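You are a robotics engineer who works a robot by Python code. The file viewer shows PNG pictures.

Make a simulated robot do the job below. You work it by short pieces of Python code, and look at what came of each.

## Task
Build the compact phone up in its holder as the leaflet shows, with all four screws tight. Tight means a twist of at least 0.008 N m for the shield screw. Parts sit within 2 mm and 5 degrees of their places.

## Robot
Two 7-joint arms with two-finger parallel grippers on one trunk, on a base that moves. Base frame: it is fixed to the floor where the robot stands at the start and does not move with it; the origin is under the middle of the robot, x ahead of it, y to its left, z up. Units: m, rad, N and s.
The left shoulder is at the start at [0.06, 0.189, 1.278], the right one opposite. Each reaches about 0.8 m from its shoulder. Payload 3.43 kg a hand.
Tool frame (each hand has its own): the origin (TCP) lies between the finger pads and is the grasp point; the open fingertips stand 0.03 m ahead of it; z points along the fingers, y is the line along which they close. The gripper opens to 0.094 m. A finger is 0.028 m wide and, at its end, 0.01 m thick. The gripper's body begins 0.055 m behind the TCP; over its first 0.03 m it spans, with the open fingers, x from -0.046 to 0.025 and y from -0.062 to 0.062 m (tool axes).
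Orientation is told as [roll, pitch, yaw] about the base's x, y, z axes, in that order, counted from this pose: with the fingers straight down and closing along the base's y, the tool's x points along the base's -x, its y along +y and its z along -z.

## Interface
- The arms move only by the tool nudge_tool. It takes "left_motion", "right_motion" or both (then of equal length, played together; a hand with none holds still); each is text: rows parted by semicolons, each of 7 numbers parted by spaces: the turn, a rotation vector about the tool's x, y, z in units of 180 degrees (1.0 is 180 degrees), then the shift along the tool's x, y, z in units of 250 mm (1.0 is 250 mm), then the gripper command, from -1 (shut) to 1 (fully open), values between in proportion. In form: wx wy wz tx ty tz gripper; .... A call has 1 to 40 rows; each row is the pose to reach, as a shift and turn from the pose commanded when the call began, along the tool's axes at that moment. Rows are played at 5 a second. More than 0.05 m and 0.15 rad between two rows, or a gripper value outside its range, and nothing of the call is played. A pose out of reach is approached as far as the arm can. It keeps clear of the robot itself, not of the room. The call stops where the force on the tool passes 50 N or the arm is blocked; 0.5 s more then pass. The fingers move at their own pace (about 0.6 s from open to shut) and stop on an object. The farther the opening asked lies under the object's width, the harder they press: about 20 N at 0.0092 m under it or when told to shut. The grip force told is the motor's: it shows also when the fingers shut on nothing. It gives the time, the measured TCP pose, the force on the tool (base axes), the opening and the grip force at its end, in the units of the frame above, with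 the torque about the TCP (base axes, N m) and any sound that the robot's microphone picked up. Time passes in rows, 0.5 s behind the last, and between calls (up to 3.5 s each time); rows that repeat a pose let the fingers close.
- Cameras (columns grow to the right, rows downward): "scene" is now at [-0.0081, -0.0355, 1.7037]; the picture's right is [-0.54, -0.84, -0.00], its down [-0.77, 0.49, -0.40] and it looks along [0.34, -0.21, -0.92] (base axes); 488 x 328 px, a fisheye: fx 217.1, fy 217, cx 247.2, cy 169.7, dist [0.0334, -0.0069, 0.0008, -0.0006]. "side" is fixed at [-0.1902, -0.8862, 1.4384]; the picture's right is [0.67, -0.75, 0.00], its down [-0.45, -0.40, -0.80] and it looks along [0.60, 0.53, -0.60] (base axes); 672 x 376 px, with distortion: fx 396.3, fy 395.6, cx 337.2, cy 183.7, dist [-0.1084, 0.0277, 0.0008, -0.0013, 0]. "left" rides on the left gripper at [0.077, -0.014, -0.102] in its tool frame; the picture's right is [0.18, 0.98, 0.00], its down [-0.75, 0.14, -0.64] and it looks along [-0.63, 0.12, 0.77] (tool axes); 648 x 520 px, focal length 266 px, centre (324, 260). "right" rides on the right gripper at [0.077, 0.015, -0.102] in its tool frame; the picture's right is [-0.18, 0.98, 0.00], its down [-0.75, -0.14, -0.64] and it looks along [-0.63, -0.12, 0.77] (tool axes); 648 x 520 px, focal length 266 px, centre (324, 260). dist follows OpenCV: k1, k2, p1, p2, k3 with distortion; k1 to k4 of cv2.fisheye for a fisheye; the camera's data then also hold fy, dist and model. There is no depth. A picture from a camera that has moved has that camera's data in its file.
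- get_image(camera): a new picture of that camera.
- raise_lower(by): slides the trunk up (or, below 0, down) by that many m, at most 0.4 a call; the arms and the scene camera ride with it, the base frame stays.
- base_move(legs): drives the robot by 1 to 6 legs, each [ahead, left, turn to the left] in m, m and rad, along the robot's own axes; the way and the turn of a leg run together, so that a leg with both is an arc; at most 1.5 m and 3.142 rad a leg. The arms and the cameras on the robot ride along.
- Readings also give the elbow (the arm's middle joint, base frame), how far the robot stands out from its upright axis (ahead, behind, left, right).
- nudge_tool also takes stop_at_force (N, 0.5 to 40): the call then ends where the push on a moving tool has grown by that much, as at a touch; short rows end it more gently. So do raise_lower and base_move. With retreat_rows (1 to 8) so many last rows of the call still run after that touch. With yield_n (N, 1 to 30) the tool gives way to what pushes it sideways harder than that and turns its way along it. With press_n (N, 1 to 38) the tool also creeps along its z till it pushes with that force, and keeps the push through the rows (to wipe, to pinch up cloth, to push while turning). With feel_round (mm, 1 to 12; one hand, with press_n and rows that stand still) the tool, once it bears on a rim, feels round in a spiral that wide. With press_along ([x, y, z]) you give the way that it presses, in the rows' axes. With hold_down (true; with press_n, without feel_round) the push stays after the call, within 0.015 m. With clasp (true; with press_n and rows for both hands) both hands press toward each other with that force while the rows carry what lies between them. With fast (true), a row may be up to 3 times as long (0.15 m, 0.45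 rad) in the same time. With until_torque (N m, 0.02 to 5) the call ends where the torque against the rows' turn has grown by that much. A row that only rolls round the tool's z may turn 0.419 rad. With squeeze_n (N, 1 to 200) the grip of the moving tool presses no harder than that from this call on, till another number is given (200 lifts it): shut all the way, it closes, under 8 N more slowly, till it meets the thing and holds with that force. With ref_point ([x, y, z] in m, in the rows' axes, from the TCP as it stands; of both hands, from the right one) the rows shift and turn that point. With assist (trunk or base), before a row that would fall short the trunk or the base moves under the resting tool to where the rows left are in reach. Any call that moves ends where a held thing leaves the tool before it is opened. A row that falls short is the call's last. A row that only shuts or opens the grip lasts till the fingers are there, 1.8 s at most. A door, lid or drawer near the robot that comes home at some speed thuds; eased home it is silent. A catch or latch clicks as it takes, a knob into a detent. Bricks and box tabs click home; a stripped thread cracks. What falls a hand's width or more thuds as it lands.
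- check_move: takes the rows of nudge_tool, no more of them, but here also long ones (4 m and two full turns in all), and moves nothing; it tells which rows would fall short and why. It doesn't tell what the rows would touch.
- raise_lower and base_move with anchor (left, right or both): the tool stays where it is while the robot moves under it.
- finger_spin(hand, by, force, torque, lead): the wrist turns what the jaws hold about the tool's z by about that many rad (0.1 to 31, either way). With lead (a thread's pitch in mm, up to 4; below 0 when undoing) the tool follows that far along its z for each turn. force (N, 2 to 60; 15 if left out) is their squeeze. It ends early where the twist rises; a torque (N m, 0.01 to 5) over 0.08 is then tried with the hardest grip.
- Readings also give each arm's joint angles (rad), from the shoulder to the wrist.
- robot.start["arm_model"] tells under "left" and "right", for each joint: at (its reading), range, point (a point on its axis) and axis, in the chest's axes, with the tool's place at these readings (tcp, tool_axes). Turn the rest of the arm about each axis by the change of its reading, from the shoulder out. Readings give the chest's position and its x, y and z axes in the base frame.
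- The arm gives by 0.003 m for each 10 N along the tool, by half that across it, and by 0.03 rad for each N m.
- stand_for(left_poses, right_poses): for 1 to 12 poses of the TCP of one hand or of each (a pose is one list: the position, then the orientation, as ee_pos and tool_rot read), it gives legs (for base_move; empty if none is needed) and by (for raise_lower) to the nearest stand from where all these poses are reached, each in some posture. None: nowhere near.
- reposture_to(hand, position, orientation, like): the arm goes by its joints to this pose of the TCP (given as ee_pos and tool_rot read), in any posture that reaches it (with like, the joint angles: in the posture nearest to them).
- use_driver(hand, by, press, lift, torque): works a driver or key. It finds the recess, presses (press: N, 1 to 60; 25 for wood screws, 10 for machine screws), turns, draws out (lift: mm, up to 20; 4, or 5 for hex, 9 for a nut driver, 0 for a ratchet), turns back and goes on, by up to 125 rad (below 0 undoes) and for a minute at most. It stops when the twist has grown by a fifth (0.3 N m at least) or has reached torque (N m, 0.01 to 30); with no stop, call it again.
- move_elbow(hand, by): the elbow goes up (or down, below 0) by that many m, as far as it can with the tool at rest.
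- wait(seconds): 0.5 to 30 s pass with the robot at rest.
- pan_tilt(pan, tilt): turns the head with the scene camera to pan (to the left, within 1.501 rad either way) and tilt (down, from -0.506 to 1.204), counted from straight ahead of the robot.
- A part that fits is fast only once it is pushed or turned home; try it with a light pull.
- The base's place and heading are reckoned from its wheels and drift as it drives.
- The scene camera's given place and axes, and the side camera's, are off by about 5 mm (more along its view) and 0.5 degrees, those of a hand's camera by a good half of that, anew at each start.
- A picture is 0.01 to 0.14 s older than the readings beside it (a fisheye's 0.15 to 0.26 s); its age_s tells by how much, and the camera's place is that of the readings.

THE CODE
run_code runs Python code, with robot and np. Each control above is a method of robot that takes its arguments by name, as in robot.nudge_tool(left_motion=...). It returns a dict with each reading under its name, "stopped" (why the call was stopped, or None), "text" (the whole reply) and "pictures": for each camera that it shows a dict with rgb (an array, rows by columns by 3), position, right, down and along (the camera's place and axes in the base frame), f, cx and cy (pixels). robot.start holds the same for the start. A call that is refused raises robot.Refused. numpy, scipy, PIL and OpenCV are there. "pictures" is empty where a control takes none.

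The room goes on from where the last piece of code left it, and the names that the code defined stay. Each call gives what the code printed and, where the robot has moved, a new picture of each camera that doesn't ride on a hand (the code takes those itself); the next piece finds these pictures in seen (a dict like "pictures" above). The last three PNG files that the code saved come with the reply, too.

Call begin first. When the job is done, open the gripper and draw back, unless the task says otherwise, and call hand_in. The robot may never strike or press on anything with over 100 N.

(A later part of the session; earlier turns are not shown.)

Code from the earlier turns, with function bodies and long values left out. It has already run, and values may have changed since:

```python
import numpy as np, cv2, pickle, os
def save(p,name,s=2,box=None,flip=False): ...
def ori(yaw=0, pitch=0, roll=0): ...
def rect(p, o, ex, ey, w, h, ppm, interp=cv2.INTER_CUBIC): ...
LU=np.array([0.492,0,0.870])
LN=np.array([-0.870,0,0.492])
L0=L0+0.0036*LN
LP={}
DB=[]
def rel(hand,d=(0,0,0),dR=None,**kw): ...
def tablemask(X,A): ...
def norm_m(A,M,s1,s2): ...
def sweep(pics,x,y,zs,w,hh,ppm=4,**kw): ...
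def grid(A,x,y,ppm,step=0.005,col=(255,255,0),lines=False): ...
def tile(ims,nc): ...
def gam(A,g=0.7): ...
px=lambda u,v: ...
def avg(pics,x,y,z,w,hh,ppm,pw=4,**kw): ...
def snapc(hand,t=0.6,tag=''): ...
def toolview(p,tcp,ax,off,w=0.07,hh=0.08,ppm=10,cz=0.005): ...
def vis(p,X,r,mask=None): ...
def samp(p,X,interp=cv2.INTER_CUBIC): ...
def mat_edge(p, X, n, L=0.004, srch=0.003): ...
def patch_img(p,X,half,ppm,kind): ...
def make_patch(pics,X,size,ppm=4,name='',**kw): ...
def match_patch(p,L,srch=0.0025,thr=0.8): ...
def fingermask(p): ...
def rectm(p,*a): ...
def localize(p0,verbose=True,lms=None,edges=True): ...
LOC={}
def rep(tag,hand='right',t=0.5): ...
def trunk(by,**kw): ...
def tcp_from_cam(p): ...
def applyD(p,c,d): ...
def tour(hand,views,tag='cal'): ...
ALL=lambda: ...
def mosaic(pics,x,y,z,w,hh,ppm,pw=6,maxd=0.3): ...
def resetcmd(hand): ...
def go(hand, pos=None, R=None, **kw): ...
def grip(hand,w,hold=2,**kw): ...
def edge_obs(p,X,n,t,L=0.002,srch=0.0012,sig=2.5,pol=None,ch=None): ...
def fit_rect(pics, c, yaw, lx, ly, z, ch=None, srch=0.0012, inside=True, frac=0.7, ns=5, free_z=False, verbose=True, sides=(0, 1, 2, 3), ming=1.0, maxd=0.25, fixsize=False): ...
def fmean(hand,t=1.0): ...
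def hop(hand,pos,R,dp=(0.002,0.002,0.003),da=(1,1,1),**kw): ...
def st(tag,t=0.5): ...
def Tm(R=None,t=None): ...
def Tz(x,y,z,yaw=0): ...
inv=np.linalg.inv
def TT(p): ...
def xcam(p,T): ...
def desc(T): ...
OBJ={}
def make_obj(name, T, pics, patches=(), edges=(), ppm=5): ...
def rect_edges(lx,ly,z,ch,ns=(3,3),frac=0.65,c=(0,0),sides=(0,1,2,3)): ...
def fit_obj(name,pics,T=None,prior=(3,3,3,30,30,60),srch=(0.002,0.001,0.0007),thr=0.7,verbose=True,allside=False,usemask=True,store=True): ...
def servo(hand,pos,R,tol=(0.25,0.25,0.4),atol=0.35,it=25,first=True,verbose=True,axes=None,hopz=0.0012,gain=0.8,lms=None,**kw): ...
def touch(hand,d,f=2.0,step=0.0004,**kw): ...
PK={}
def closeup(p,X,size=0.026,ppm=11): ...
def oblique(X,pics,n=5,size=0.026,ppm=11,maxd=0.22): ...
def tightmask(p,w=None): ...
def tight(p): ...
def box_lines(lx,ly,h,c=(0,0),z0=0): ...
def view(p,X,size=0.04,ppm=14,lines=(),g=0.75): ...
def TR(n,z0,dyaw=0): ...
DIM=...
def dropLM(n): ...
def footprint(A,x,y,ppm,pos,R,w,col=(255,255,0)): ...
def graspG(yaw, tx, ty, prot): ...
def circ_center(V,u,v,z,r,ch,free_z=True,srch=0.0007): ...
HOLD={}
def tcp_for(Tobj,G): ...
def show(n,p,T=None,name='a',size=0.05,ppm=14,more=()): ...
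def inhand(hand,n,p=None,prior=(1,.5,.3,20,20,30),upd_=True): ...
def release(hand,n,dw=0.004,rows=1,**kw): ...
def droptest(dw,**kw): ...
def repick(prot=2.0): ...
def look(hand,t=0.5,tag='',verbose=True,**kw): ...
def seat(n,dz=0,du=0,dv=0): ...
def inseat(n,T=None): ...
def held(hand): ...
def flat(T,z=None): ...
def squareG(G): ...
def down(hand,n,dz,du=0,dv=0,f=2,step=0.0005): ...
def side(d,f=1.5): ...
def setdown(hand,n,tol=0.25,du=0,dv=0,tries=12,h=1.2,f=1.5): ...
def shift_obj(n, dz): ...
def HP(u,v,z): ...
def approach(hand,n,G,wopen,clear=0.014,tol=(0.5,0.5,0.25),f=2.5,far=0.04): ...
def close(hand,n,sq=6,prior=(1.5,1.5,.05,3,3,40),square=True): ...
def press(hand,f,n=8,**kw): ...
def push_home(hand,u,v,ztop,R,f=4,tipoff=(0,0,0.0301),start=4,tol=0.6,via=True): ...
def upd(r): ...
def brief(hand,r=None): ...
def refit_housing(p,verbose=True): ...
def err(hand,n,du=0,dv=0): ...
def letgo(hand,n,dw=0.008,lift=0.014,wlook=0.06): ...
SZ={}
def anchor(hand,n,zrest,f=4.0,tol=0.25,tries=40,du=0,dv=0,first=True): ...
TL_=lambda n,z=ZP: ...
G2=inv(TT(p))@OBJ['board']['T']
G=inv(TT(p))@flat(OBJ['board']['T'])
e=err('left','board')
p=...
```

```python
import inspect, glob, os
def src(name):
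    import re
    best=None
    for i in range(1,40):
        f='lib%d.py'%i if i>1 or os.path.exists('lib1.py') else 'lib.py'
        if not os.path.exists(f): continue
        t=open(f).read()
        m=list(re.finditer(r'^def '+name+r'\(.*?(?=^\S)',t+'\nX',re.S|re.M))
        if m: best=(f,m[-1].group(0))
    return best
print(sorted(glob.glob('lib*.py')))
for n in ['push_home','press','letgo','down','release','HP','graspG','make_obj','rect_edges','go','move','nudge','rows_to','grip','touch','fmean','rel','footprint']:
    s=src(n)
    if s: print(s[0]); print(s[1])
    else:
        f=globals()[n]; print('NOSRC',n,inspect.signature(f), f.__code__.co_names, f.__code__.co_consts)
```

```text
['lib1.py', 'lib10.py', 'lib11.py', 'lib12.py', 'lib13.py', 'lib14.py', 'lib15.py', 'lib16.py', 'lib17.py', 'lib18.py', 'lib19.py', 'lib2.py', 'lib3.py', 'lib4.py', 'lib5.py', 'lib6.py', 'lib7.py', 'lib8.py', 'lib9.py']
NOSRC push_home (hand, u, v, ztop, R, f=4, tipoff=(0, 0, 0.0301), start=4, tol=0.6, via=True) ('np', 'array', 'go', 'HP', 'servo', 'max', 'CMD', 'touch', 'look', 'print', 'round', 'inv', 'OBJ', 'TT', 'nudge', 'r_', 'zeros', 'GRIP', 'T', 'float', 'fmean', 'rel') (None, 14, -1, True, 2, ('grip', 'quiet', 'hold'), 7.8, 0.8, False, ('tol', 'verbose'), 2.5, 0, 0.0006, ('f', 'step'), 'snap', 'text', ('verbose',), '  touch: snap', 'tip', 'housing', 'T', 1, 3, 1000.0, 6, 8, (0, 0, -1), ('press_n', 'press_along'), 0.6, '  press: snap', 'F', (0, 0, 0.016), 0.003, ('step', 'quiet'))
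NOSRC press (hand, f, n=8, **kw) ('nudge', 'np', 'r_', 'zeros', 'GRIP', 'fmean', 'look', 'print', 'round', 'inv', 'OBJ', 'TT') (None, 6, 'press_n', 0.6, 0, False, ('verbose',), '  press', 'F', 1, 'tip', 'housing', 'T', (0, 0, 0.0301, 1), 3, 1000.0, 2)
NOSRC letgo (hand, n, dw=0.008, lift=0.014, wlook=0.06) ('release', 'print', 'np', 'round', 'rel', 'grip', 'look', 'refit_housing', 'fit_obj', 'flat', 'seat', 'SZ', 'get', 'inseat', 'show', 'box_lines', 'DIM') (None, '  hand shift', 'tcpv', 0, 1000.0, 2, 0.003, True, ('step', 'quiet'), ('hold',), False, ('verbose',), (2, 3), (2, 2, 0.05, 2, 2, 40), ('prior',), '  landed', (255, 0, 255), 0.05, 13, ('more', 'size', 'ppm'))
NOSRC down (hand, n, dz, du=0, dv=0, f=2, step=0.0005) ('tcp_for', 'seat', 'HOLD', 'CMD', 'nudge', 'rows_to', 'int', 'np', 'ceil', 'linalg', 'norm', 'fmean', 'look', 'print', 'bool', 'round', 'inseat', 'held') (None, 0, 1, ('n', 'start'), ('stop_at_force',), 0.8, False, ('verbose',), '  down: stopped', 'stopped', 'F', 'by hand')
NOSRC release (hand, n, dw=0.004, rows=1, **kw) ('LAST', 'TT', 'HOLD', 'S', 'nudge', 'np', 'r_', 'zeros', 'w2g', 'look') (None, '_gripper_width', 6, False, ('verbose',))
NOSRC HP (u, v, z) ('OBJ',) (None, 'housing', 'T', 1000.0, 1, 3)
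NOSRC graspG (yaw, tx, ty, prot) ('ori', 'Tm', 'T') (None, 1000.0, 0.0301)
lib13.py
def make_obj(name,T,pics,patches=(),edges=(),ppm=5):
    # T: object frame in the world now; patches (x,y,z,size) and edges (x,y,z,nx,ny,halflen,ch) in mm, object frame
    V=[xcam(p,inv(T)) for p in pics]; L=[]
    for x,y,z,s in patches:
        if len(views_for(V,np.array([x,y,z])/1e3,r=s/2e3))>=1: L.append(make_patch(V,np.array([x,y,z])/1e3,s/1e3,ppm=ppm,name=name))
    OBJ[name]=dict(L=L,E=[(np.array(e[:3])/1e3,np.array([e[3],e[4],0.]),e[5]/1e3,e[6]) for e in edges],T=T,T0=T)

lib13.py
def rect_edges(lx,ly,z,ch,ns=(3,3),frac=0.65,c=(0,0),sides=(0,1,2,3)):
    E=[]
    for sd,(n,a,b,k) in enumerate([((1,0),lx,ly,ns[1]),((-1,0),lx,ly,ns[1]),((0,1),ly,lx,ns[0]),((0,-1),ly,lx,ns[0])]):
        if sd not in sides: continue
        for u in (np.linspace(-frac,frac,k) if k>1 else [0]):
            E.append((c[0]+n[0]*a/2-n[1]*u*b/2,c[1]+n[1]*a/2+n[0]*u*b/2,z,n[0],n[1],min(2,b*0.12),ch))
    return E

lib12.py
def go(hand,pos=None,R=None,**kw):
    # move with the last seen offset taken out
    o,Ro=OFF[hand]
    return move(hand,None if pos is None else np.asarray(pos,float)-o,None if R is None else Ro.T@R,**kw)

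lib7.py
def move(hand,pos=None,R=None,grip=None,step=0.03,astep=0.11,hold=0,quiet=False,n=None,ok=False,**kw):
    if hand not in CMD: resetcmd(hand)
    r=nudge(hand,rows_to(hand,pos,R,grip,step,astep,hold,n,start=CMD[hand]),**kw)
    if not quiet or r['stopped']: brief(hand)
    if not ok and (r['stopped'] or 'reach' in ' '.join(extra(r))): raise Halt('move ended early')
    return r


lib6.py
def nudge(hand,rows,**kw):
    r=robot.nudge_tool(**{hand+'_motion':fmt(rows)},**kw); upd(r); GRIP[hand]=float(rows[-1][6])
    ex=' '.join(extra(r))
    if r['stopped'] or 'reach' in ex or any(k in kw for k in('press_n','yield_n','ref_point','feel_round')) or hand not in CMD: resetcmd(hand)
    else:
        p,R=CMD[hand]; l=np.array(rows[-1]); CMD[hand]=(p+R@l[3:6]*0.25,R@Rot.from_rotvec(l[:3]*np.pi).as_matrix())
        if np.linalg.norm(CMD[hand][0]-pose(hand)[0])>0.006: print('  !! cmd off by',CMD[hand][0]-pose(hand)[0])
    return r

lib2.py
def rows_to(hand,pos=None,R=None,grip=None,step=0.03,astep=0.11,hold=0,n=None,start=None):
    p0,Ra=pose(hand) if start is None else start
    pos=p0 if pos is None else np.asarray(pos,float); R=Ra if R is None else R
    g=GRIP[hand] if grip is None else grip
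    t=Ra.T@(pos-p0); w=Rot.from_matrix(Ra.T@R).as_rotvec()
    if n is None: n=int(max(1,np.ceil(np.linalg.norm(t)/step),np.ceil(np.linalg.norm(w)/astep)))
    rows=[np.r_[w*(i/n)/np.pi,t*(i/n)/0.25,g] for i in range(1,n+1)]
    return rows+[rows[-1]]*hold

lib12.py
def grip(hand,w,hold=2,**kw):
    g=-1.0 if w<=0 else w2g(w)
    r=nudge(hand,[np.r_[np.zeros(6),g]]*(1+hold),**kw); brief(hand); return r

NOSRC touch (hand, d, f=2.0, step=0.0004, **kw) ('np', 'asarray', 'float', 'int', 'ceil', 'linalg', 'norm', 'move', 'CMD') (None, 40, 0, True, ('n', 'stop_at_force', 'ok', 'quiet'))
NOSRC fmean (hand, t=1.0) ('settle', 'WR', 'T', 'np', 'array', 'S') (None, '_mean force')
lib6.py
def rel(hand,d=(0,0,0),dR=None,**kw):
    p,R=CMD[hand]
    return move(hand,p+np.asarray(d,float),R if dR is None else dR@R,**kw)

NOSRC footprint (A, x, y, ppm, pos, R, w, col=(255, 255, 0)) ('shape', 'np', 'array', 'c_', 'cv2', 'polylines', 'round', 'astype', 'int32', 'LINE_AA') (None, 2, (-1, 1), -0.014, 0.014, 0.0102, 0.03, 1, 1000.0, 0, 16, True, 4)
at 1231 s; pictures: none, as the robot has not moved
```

```python
print(inseat('board'), SZ, DIM)
s=push_home('left',0,36.4,2.64,ori(0))
print(s)
grip('left',0.06)
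p=look('left'); refit_housing(p); fit_obj('board',p,prior=(2,2,.5,2,2,40)); print(inseat('board')); show('board',p,size=0.08,ppm=9)
```

```text
xyz [0.1  0.09 0.  ] rx -0.00 ry 0.01 yaw 0.22 {} {'cage': (15.0, 13.0, 3.0), 'speaker': (14.3, 17.3, 3.7), 'motor': (18.2, 8.2, 3.25), 'port': (25, 8.7, 0.8), 'cam1': (11.5, 11.5, 4.2), 'cam2': (9.7, 9.7, 3.7), 'fcam': (7.5, 7.9, 3.0), 'ear': (10.3, 8.7, 3.0), 'tray': (17.4, 10.5, 1.0), 'board': (52, 22, 0.85), 'aerial': (4.4, 52.8, 2.4)}
left p [0.4192 0.0346 0.8585] ypr [0.17 0.06 0.17] F [0.2 0.3 0.7] w 0.0 gf 0.1 stop stopped in row 12 (left hand): the force on the tool changed
  touch: snap False tip [ 1.1  36.41  2.95]
  press: snap False F [0.2 1.5 5. ] tip [ 1.11 36.71  2.67]
False
left p [0.4192 0.0353 0.8741] ypr [0.29 0.52 0.06] F [-0.2 -0.4  0. ] w 0.0603 gf 0.1 stop 
  loc left 837 n 125 med 0.10 d [ 0.33  0.8   0.25 -0.76  0.19  1.71] sd [0.03 0.03 0.02] tcp [419.53  35.2  873.82] [ 0.18  0.47 -0.04]
  housing xyz [418.73  -1.46 825.8 ] rx 0.00 ry 0.00 yaw -0.04 n 18
  obj board xyz [418.6   35.27 826.05] rx 0.00 ry 0.01 yaw 0.08 | n 31 pat 2 res 0.4 sd [0.12 0.04 0.25 1.96 1.93 1.97]
xyz [-0.06  0.28  0.25] rx 0.00 ry 0.01 yaw 0.12
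at 1245 s; pictures: scene, side, a.png
```

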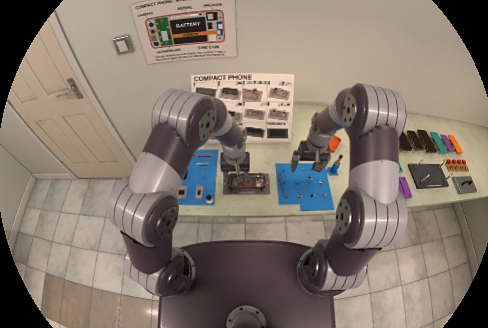

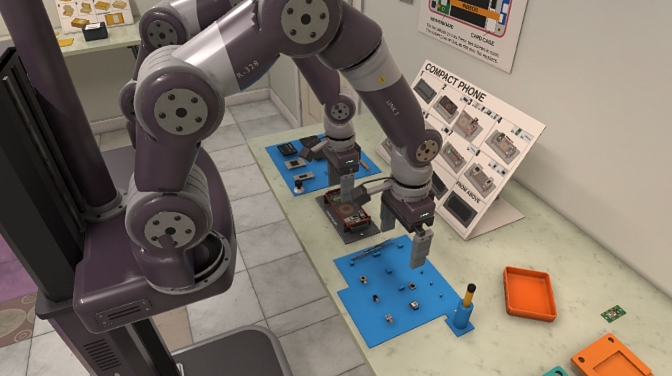

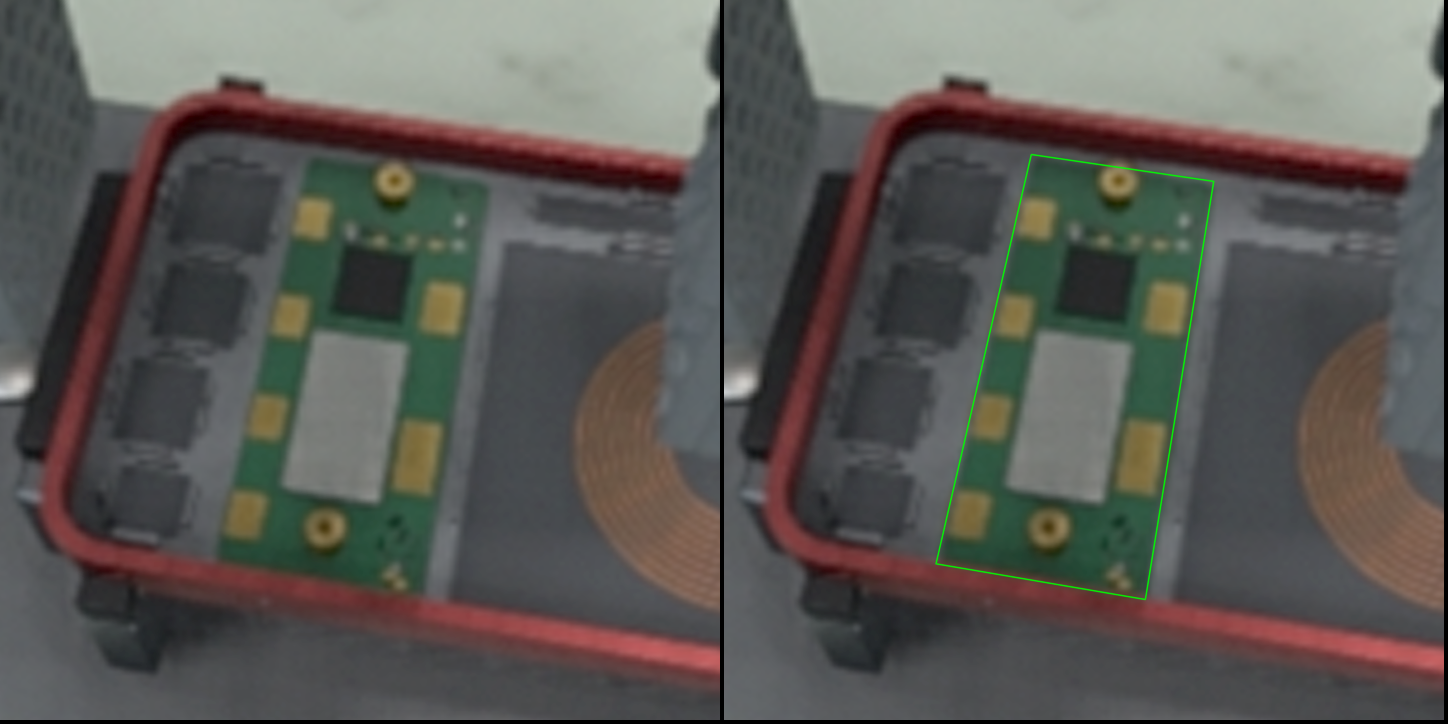

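```python
for k,v in LP.items():
    print(k,len(v),type(v[0]), (v[0].keys() if isinstance(v[0],dict) else np.shape(v[0])))
def leaf(p,size=(0.13,0.12),ppm=7,c=None):
    d=p['along']; 
    if c is None:
        t=((L0-p['position'])@LN)/(d@LN); c=p['position']+t*d
    return rect(p,c,[0,-1,0],-LU,size[0],size[1],ppm),c
ims=[]
for k in (3,4,5,6):
    A,c=leaf(LP[k][0],ppm=5.5); print(k,c); ims.append(A)
save(tile(ims,2),'a',1)
```

```text
2 1 <class 'dict'> dict_keys(['position', 'right', 'down', 'along', 'f', 'cx', 'cy', 'age_s', 'rgb', 'cam', 'tcp', 'w'])
3 1 <class 'dict'> dict_keys(['position', 'right', 'down', 'along', 'f', 'cx', 'cy', 'age_s', 'rgb', 'cam', 'tcp', 'w'])
4 1 <class 'dict'> dict_keys(['position', 'right', 'down', 'along', 'f', 'cx', 'cy', 'age_s', 'rgb', 'cam', 'tcp', 'w'])
8 1 <class 'dict'> dict_keys(['position', 'right', 'down', 'along', 'f', 'cx', 'cy', 'age_s', 'rgb', 'cam', 'tcp', 'w'])
7 1 <class 'dict'> dict_keys(['position', 'right', 'down', 'along', 'f', 'cx', 'cy', 'age_s', 'rgb', 'cam', 'tcp', 'w'])
6 1 <class 'dict'> dict_keys(['position', 'right', 'down', 'along', 'f', 'cx', 'cy', 'age_s', 'rgb', 'cam', 'tcp', 'w'])
5 1 <class 'dict'> dict_keys(['position', 'right', 'down', 'along', 'f', 'cx', 'cy', 'age_s', 'rgb', 'cam', 'tcp', 'w'])
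9 1 <class 'dict'> dict_keys(['position', 'right', 'down', 'along', 'f', 'cx', 'cy', 'age_s', 'rgb', 'cam', 'tcp', 'w'])
10 1 <class 'dict'> dict_keys(['position', 'right', 'down', 'along', 'f', 'cx', 'cy', 'age_s', 'rgb', 'cam', 'tcp', 'w'])
11 1 <class 'dict'> dict_keys(['position', 'right', 'down', 'along', 'f', 'cx', 'cy', 'age_s', 'rgb', 'cam', 'tcp', 'w'])
3 [ 0.8053 -0.0536  1.1203]
4 [ 0.8081 -0.1569  1.1253]
5 [0.7596 0.1675 1.0395]
6 [0.7626 0.052  1.0449]
at 1245 s; pictures: a.png
```

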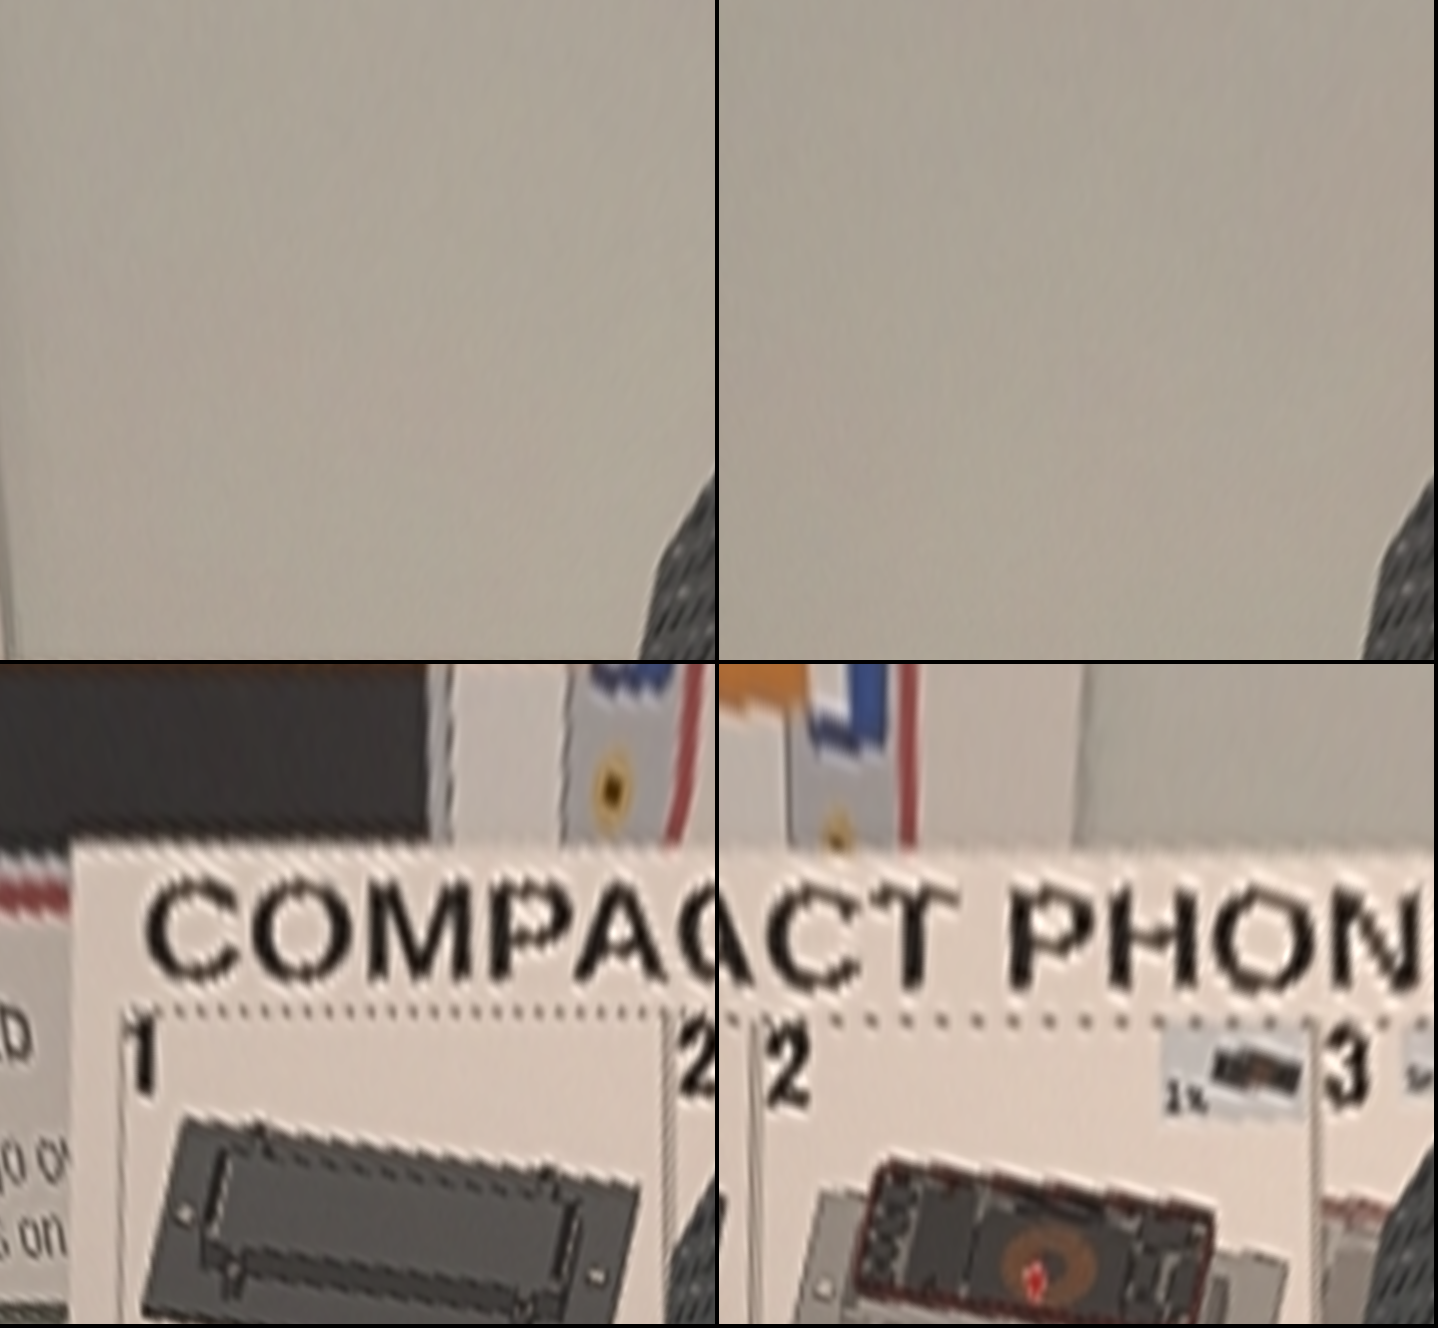

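```python
def panel(k,ppm=6.5):
    r,c=divmod(k-1,4); C_=L0+LU*(0.222-0.088*r)+np.array([0,0.165-0.11*c,0])
    return rect(LP[k][0],C_,[0,-1,0],-LU,0.12,0.1,ppm)
save(tile([panel(k) for k in (3,4,5,6)],2),'a',1)
save(tile([panel(k) for k in (7,8,9,10)],2),'b',1)
```

```text
at 1245 s; pictures: a.png, b.png
```

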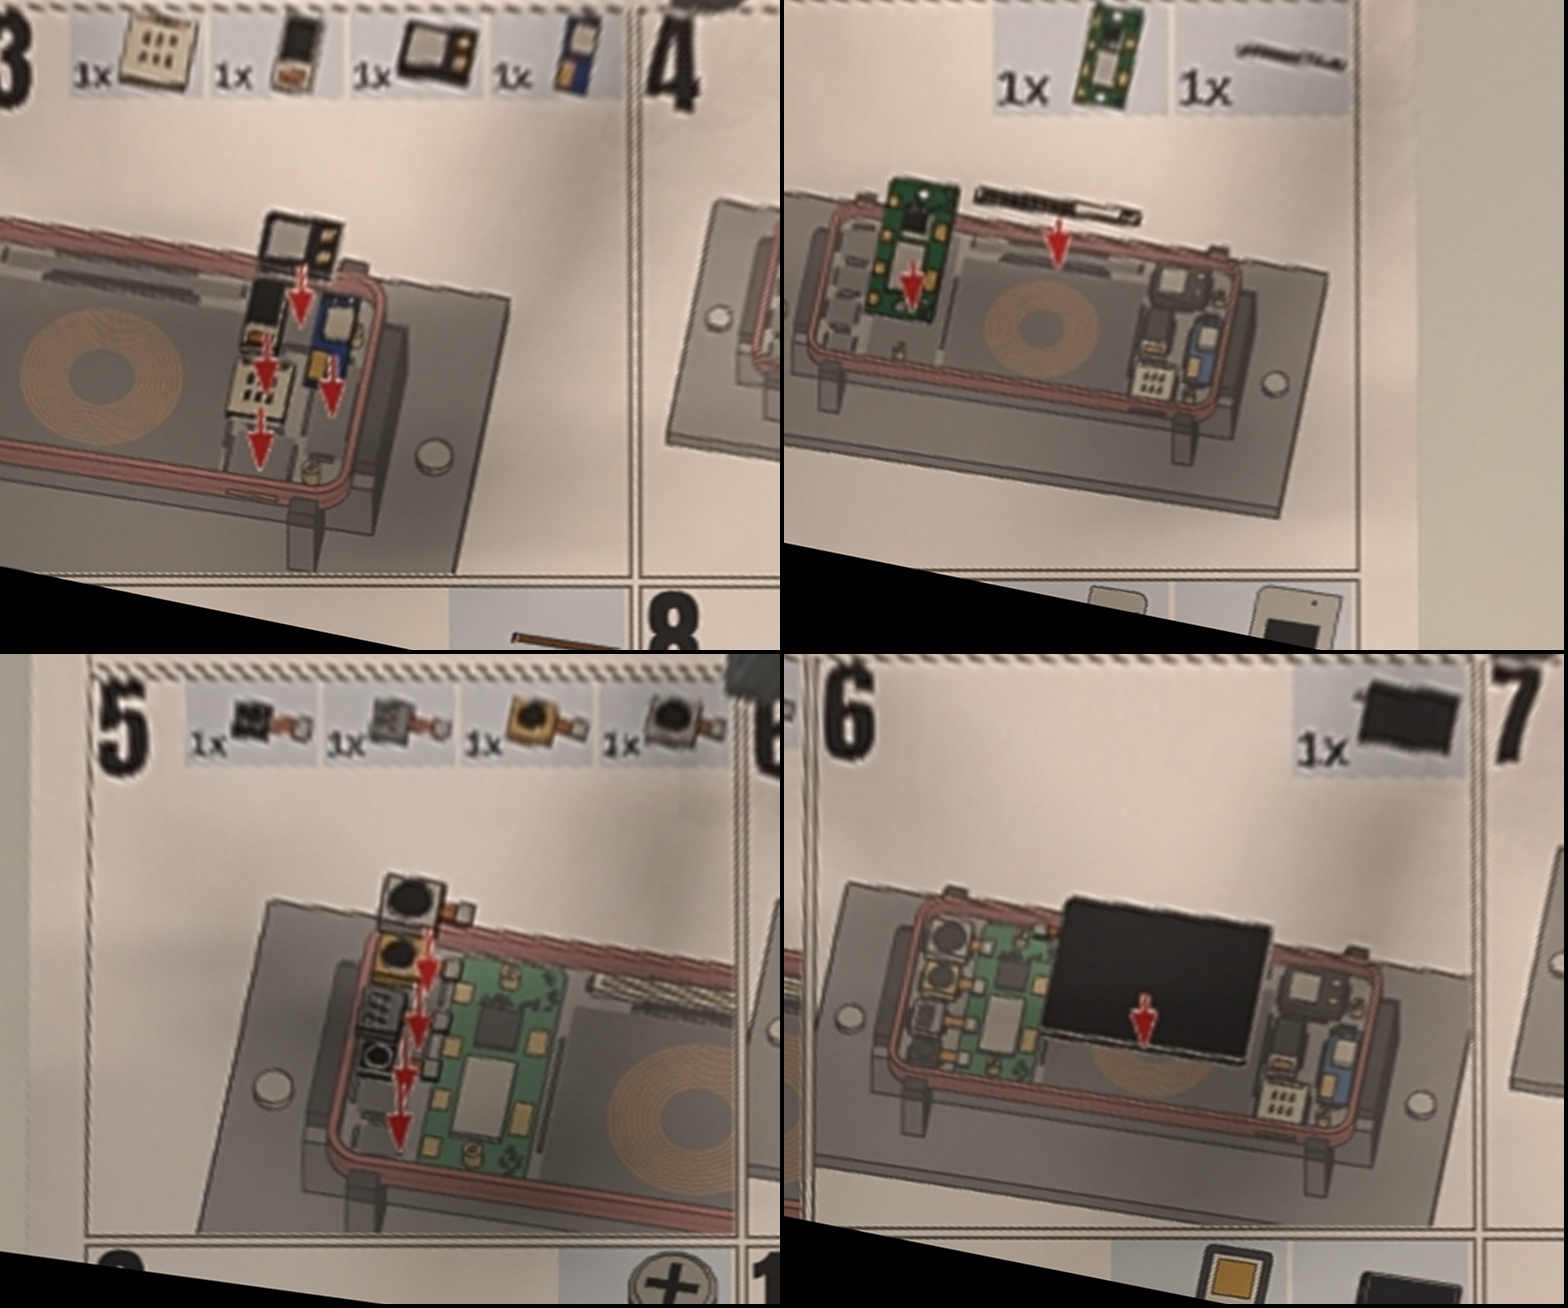

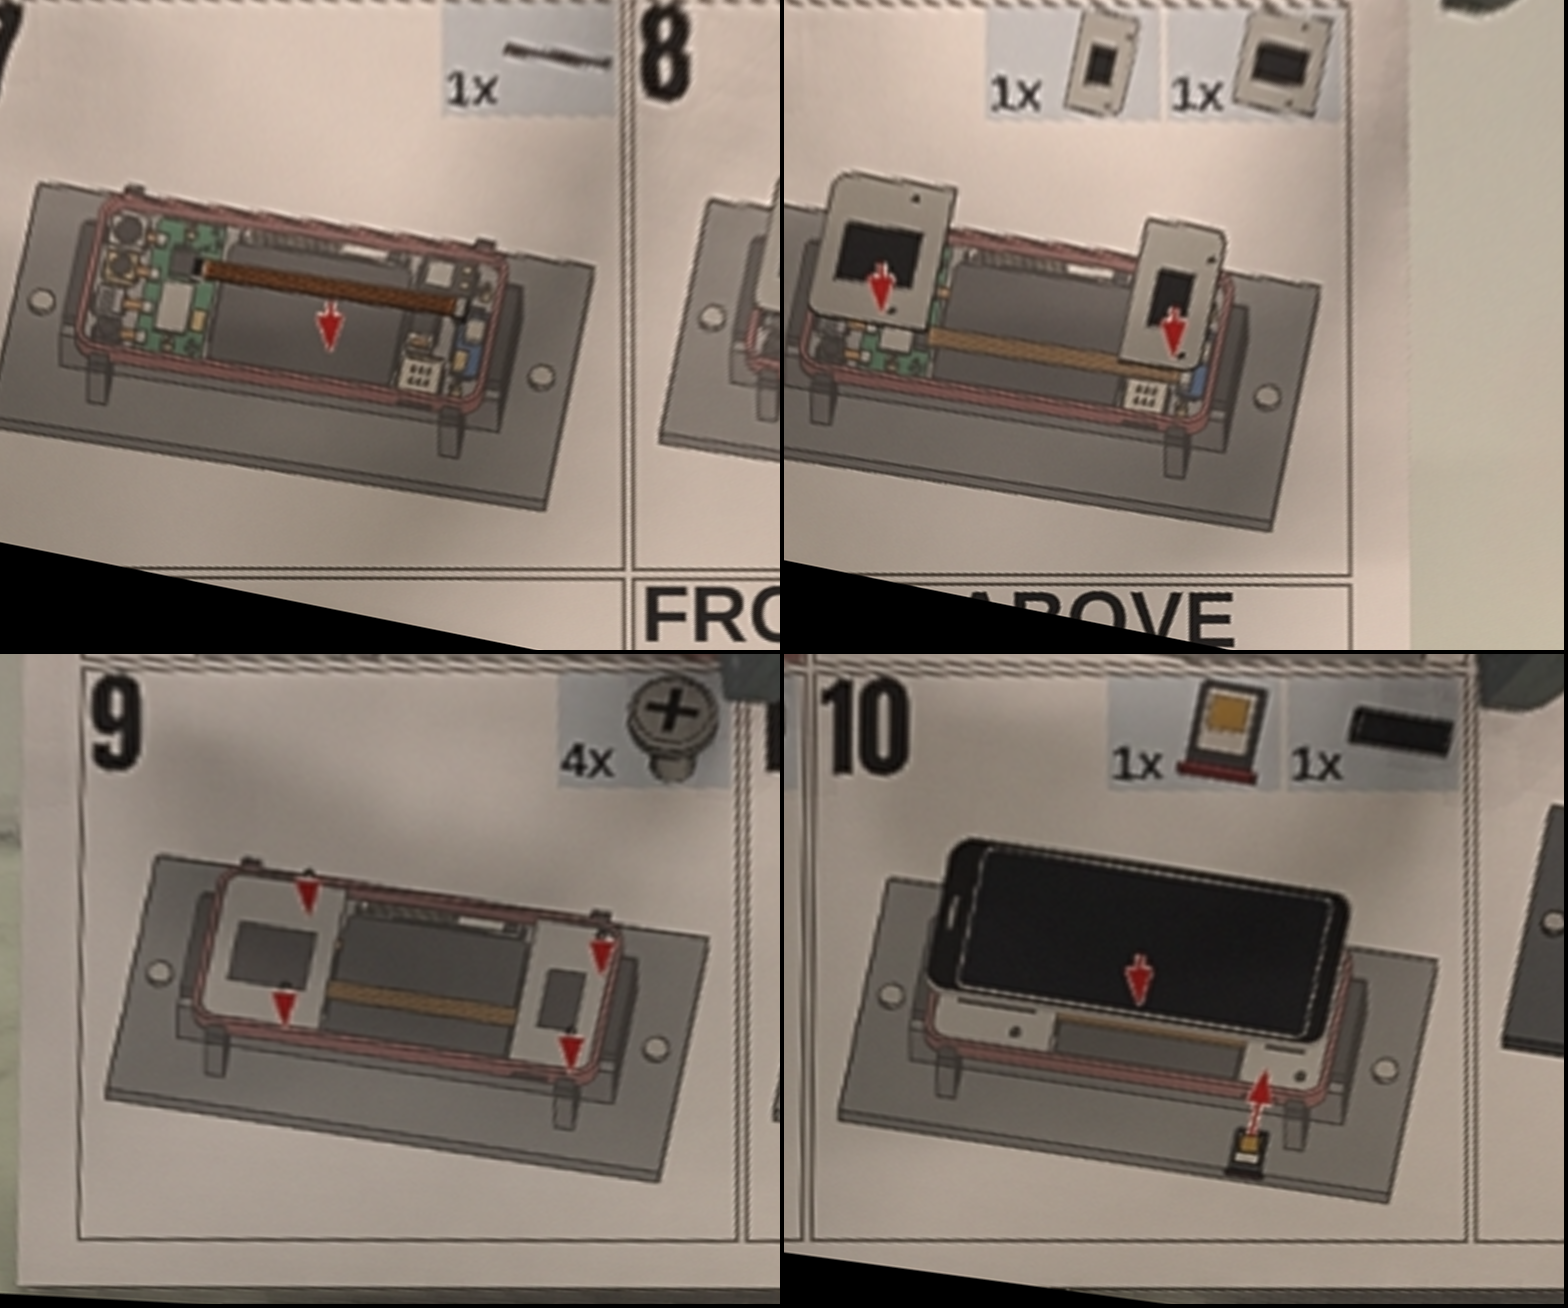

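```python
TXT=[]
_upd0=upd
def upd(r):
    if 'text' in r: TXT.append((r.get('time'),r['text']))
    return _upd0(r)
s=push_home('left',0,36.4,2.64,ori(0),f=9)
if not s: s=push_home('left',-2,36.4,2.64,ori(0),f=14)
print(s)
```

```text
left p [0.4179 0.0342 0.8588] ypr [0.06 0.   0.29] F [-0.7  0.2  0.2] w 0.0 gf 15.5 stop stopped in row 11 (left hand): the force on the tool changed
  touch: snap False tip [ 1.34 36.99  2.92]
  press: snap False F [-0.9 -0.7  7.4] tip [ 1.29 36.66  2.63]
left p [0.4173 0.0355 0.8577] ypr [-0.    0.06 -0.34] F [ 0.8  0.1 -0.1] w 0.0 gf 15.9 stop stopped in row 12 (left hand): the force on the tool changed
  touch: snap False tip [-2.56 37.47  2.9 ]
  press: snap False F [-2.4  0.5 14.2] tip [-2.38 37.1   2.5 ]
False
at 1268 s; pictures: scene, side
```

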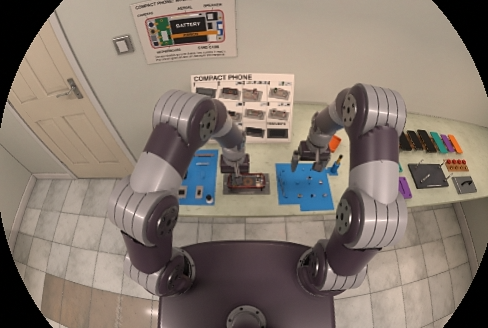

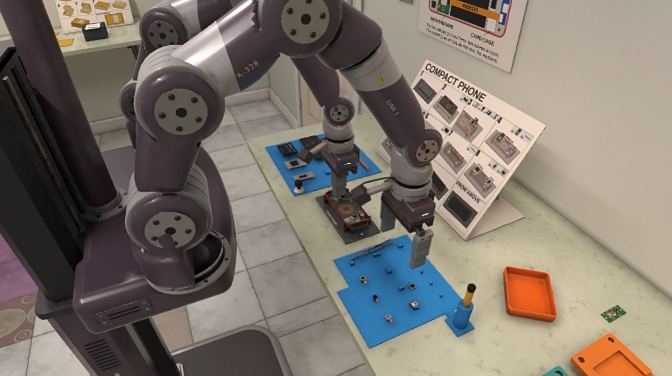

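```python
grip('left',0.06)
for q in (DB[837],None):
    p=look('left') if q is None else LOC[q['id']]
    refit_housing(p); fit_obj('board',p,flat(OBJ['board']['T'],0.8258),prior=(2,2,.02,1,1,40)); print(inseat('board'))
print([ (i,LOC[i]['time']) for i in sorted(LOC)[-22:]])
print(PK)
```

```text
left p [0.4162 0.0354 0.8699] ypr [ 0.   -0.06 -0.23] F [-0.4  0.  -0.8] w 0.0595 gf 0.0 stop 
  housing xyz [418.72  -1.46 825.8 ] rx 0.00 ry 0.00 yaw -0.04 n 18
  obj board xyz [418.71  35.29 825.8 ] rx 0.00 ry -0.01 yaw 0.08 | n 31 pat 2 res 0.5 sd [0.03 0.03 0.02 0.99 0.98 1.97]
xyz [0.06 0.3  0.  ] rx 0.00 ry -0.01 yaw 0.12
  loc left 848 n 123 med 0.09 d [-1.26 -0.78 -0.57 -0.14  0.07 -0.52] sd [0.03 0.03 0.02] tcp [415.99  35.78 869.54] [ 0.04 -0.04 -0.24]
  housing xyz [418.73  -1.31 825.8 ] rx 0.00 ry 0.00 yaw -0.03 n 15
  obj board xyz [418.85  35.52 825.8 ] rx -0.00 ry -0.01 yaw -0.08 | n 31 pat 2 res 0.4 sd [0.03 0.03 0.02 0.99 0.98 1.97]
xyz [0.2  0.38 0.  ] rx -0.00 ry -0.01 yaw -0.06
[(827, 1224.4), (828, 1227.0), (829, 1228.3), (830, 1230.9), (831, 1233.4), (832, 1235.2), (833, 1235.7), (834, 1236.4), (835, 1239.7), (836, 1242.1), (837, 1245.3), (838, 1247.8), (839, 1249.3), (840, 1250.0), (841, 1250.8), (842, 1254.0), (843, 1256.4), (844, 1259.7), (845, 1260.6), (846, 1263.9), (847, 1266.3), (848, 1269.5)]
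{'cam1': array([17.1856, 55.9845, 11.451 , 11.9585]), 'cam2': array([ 3.9285, 55.9481,  9.8538,  9.9307]), 'ear': array([-8.7813, 57.4718, 10.4293,  8.9367]), 'fcam': array([-20.2818,  55.9418,   7.4408,   7.8797]), 'board': array([-0.1 , 36.45, 52.  , 22.  ]), 'batt': array([-3.5789, -6.5204, 44.9992, 59.0575]), 'aerial': array([23.8226, -6.5414,  4.3108, 52.6997]), 'speaker': array([ 18.6656, -47.2837,  14.5279,  17.4264]), 'motor': array([ -0.3096, -42.7825,  18.3665,   8.3545]), 'cage': array([-19.5016, -45.0303,  14.9215,  12.9024]), 'port': array([ -3.5617, -58.4168,  24.8999,   8.6675])}
at 1270 s; pictures: scene, side
```

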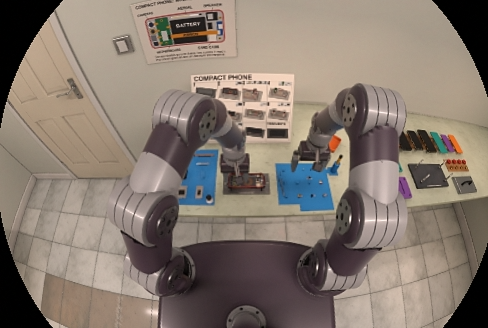

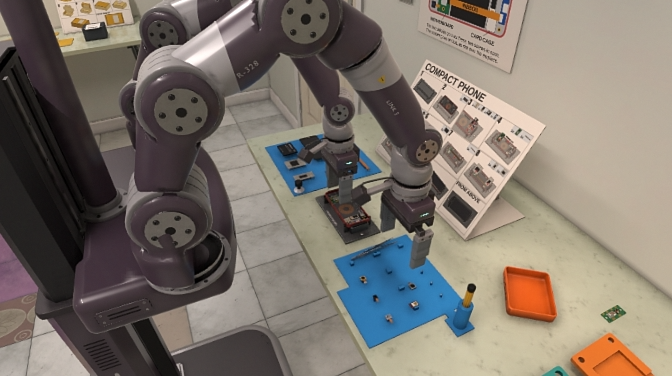

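```python
G=graspG(0,-11.6,0,1.3); print(desc(G)); print(desc(OBJ['aerial']['T']), tcp_for(OBJ['aerial']['T'],G))
rel('left',[0,0,0.04],quiet=True)
p=approach('left','aerial',G,0.060)
show('aerial',p,size=0.08,ppm=9)
```

```text
xyz [-11.6   0.   31.4] rx 180.00 ry 0.00 yaw 180.00
xyz [508.75 176.56 811.  ] rx 0.00 ry 0.00 yaw -0.03 (array([0.4971, 0.1766, 0.8424]), array([[-1.    ,  0.0005,  0.    ],
       [ 0.0005,  1.    ,  0.    ],
       [ 0.    ,  0.    , -1.    ]]))
  servo left it 2 ok err mm [-0.18 -0.46 -0.79] deg [-0.02 -0.17  0.03] sd [0.05 0.06 0.04] id 851 F [ 0.8 -0.3 -0.3]
  obj aerial xyz [508.76 176.66 810.99] rx -0.01 ry 0.00 yaw -0.05 | n 14 pat 0 res 0.3 sd [0.06 0.06 0.05 1.98 2.   3.58]
  servo left it 11 ok err mm [-0.4  -0.3   0.25] deg [-0.04 -0.14  0.05] sd [0.09 0.07 0.05] id 863 F [-0.3  0.9 -0.1]
at 1285 s; pictures: scene, side, a.png
```

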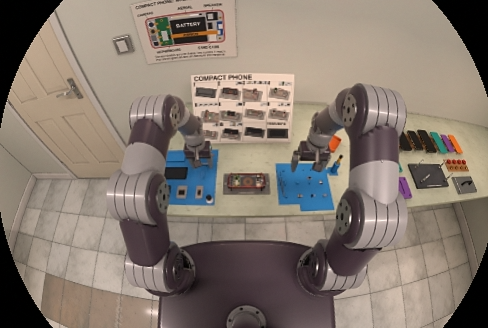

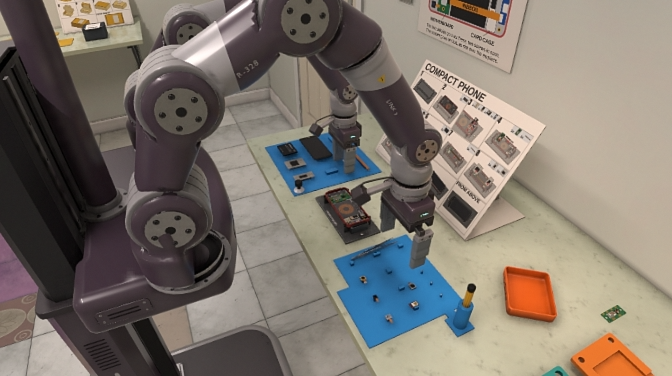

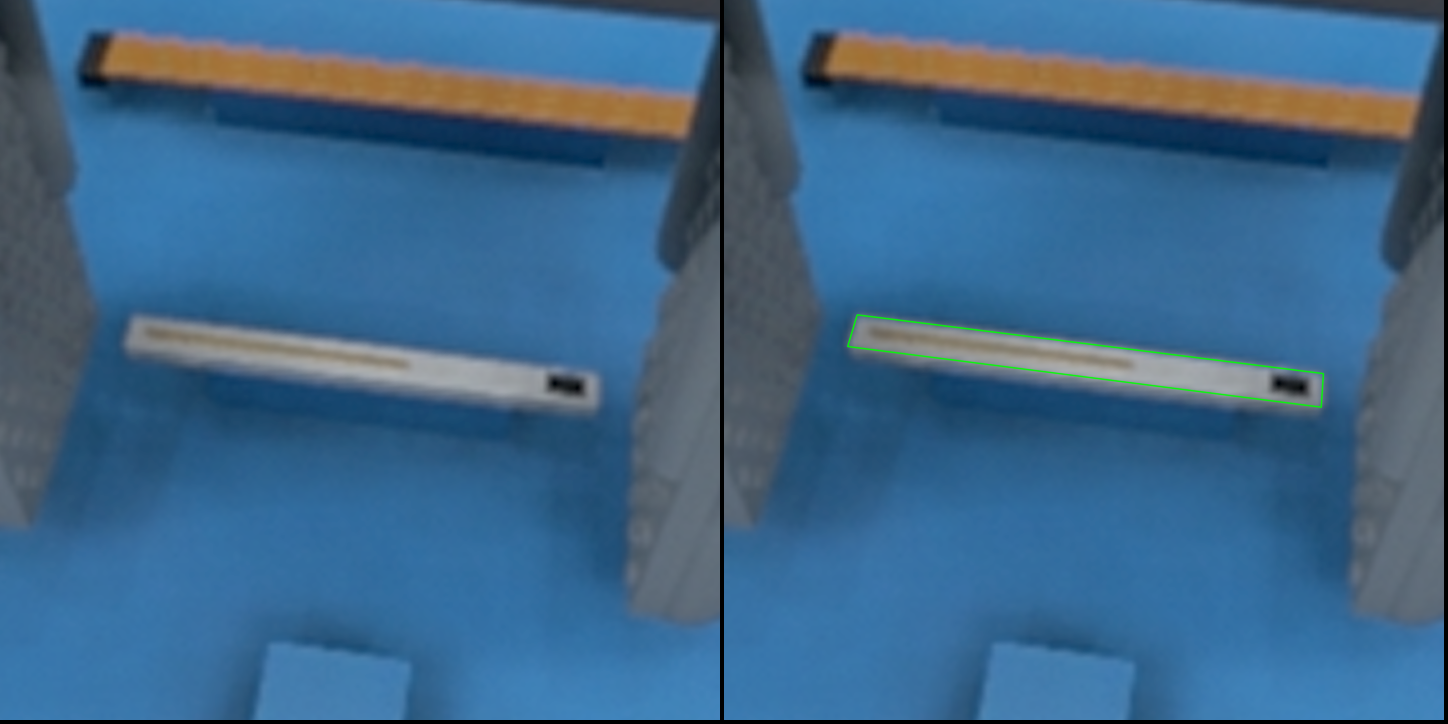

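```python
G=graspG(0,-11.4,0,1.1); pos,R=tcp_for(OBJ['aerial']['T'],G)
p=servo('left',pos,R,tol=(0.4,0.3,0.2),axes=R,atol=0.4,first=False,it=40)
p=close('left','aerial',7)
rel('left',[0,0,0.006],step=0.002,quiet=True)
p=inhand('left','aerial'); show('aerial',p,size=0.08,ppm=9)
```

```text
servo left it 24 ok err mm [-0.19  0.07 -0.09] deg [-0.03 -0.14 -0.  ] sd [0.09 0.07 0.05] id 888 F [-0.2  0.8 -0.3]
left p [0.4959 0.1771 0.8421] ypr [ 0.06 -0.06  0.  ] F [-0.1  0.6  0.3] w 0.0525 gf 5.6 stop 
  obj aerial xyz [508.65 176.4  811.  ] rx -0.00 ry 0.01 yaw -0.11 | n 12 pat 0 res 0.4 sd [0.06 0.06 0.05 2.97 3.   3.89]
  in hand xyz [-12.17   0.05  30.72] rx -179.98 ry 0.08 yaw -179.94
  obj aerial xyz [509.6  176.08 816.49] rx -0.10 ry 0.33 yaw -0.11 | n 12 pat 0 res 0.4 sd [ 0.18  0.06  0.25 14.42 19.67 10.22]
  in hand xyz [-12.19   0.07  30.75] rx 179.89 ry -0.24 yaw -179.88 w 0.0525
at 1306 s; pictures: scene, side, a.png
```

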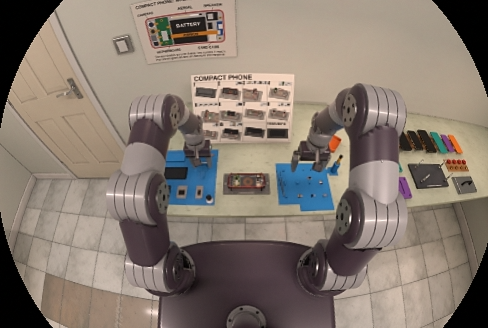

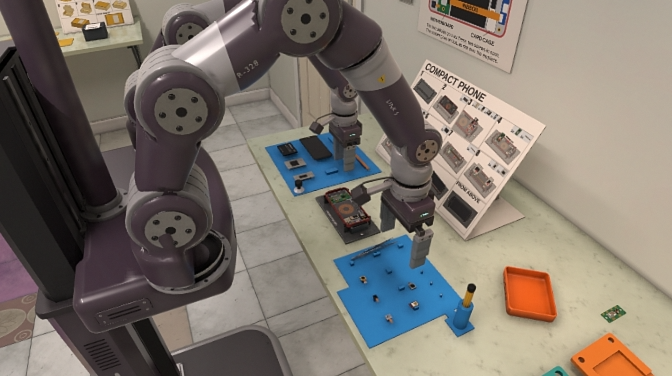

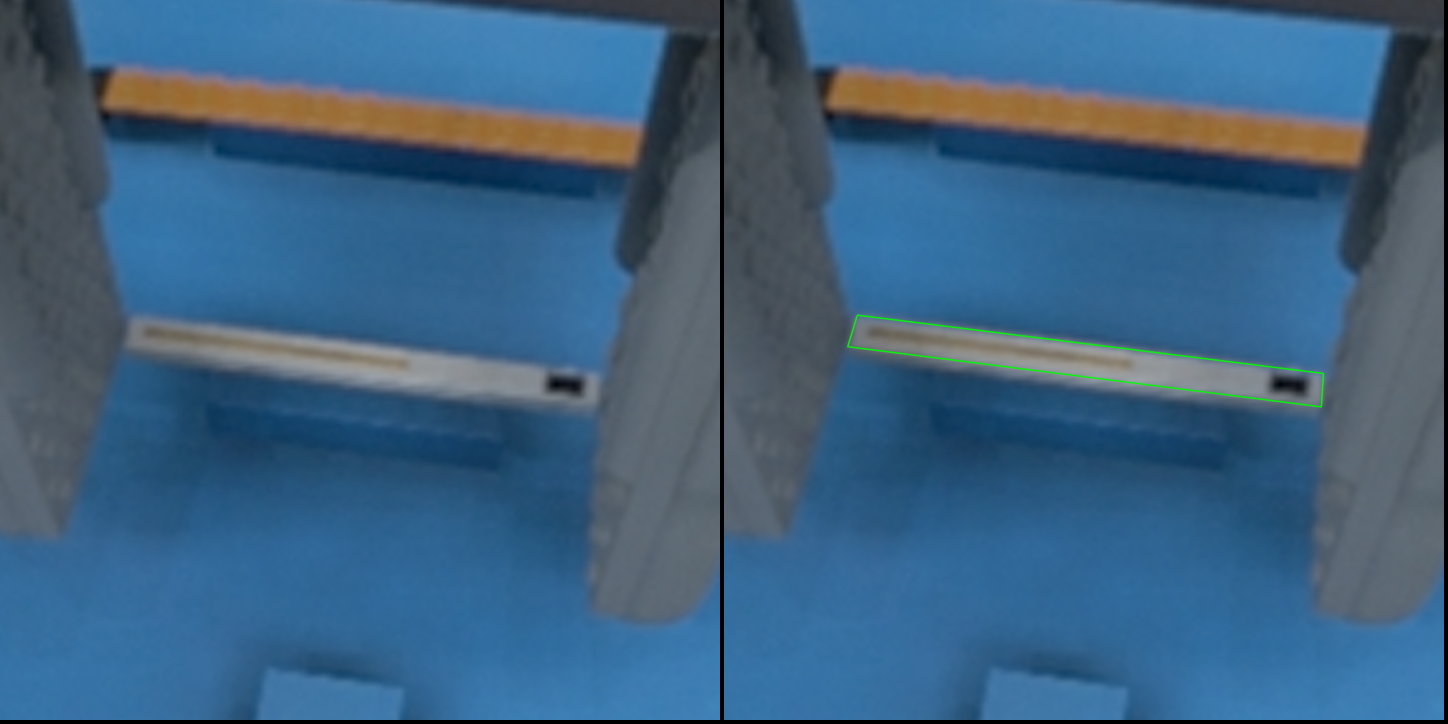

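```python
rel('left',[0,0,0.045],quiet=True)
pos,R=tcp_for(seat('aerial',10),HOLD['left'])
go('left',pos+[0,0,0.02],R,quiet=True)
p=servo('left',pos,R,tol=(0.5,0.5,0.7),atol=0.3)
refit_housing(p); p=inhand('left','aerial',p,prior=(.3,.3,.1,5,5,10))
print(inseat('aerial'))
show('aerial',p,size=0.08,ppm=9,more=[(seat('aerial'),box_lines(PK['aerial'][2],PK['aerial'][3],0),(255,0,255))])
```

```text
servo left it 4 ok err mm [-0.05  0.13 -0.67] deg [-0.06 -0.07 -0.04] sd [0.03 0.03 0.03] id 895 F [-0.2 -0.1 -0.9]
  housing xyz [418.82  -1.25 825.8 ] rx 0.00 ry 0.00 yaw -0.04 n 13
  obj aerial xyz [442.53  -7.8  835.15] rx -0.07 ry -0.05 yaw 0.30 | n 12 pat 0 res 0.5 sd [0.08 0.06 0.09 4.65 4.99 4.23]
  in hand xyz [-12.17   0.04  30.74] rx 179.88 ry -0.26 yaw 179.75 w 0.0525
xyz [-0.11  0.01  9.35] rx -0.07 ry -0.05 yaw 0.34
at 1314 s; pictures: scene, side, a.png
```

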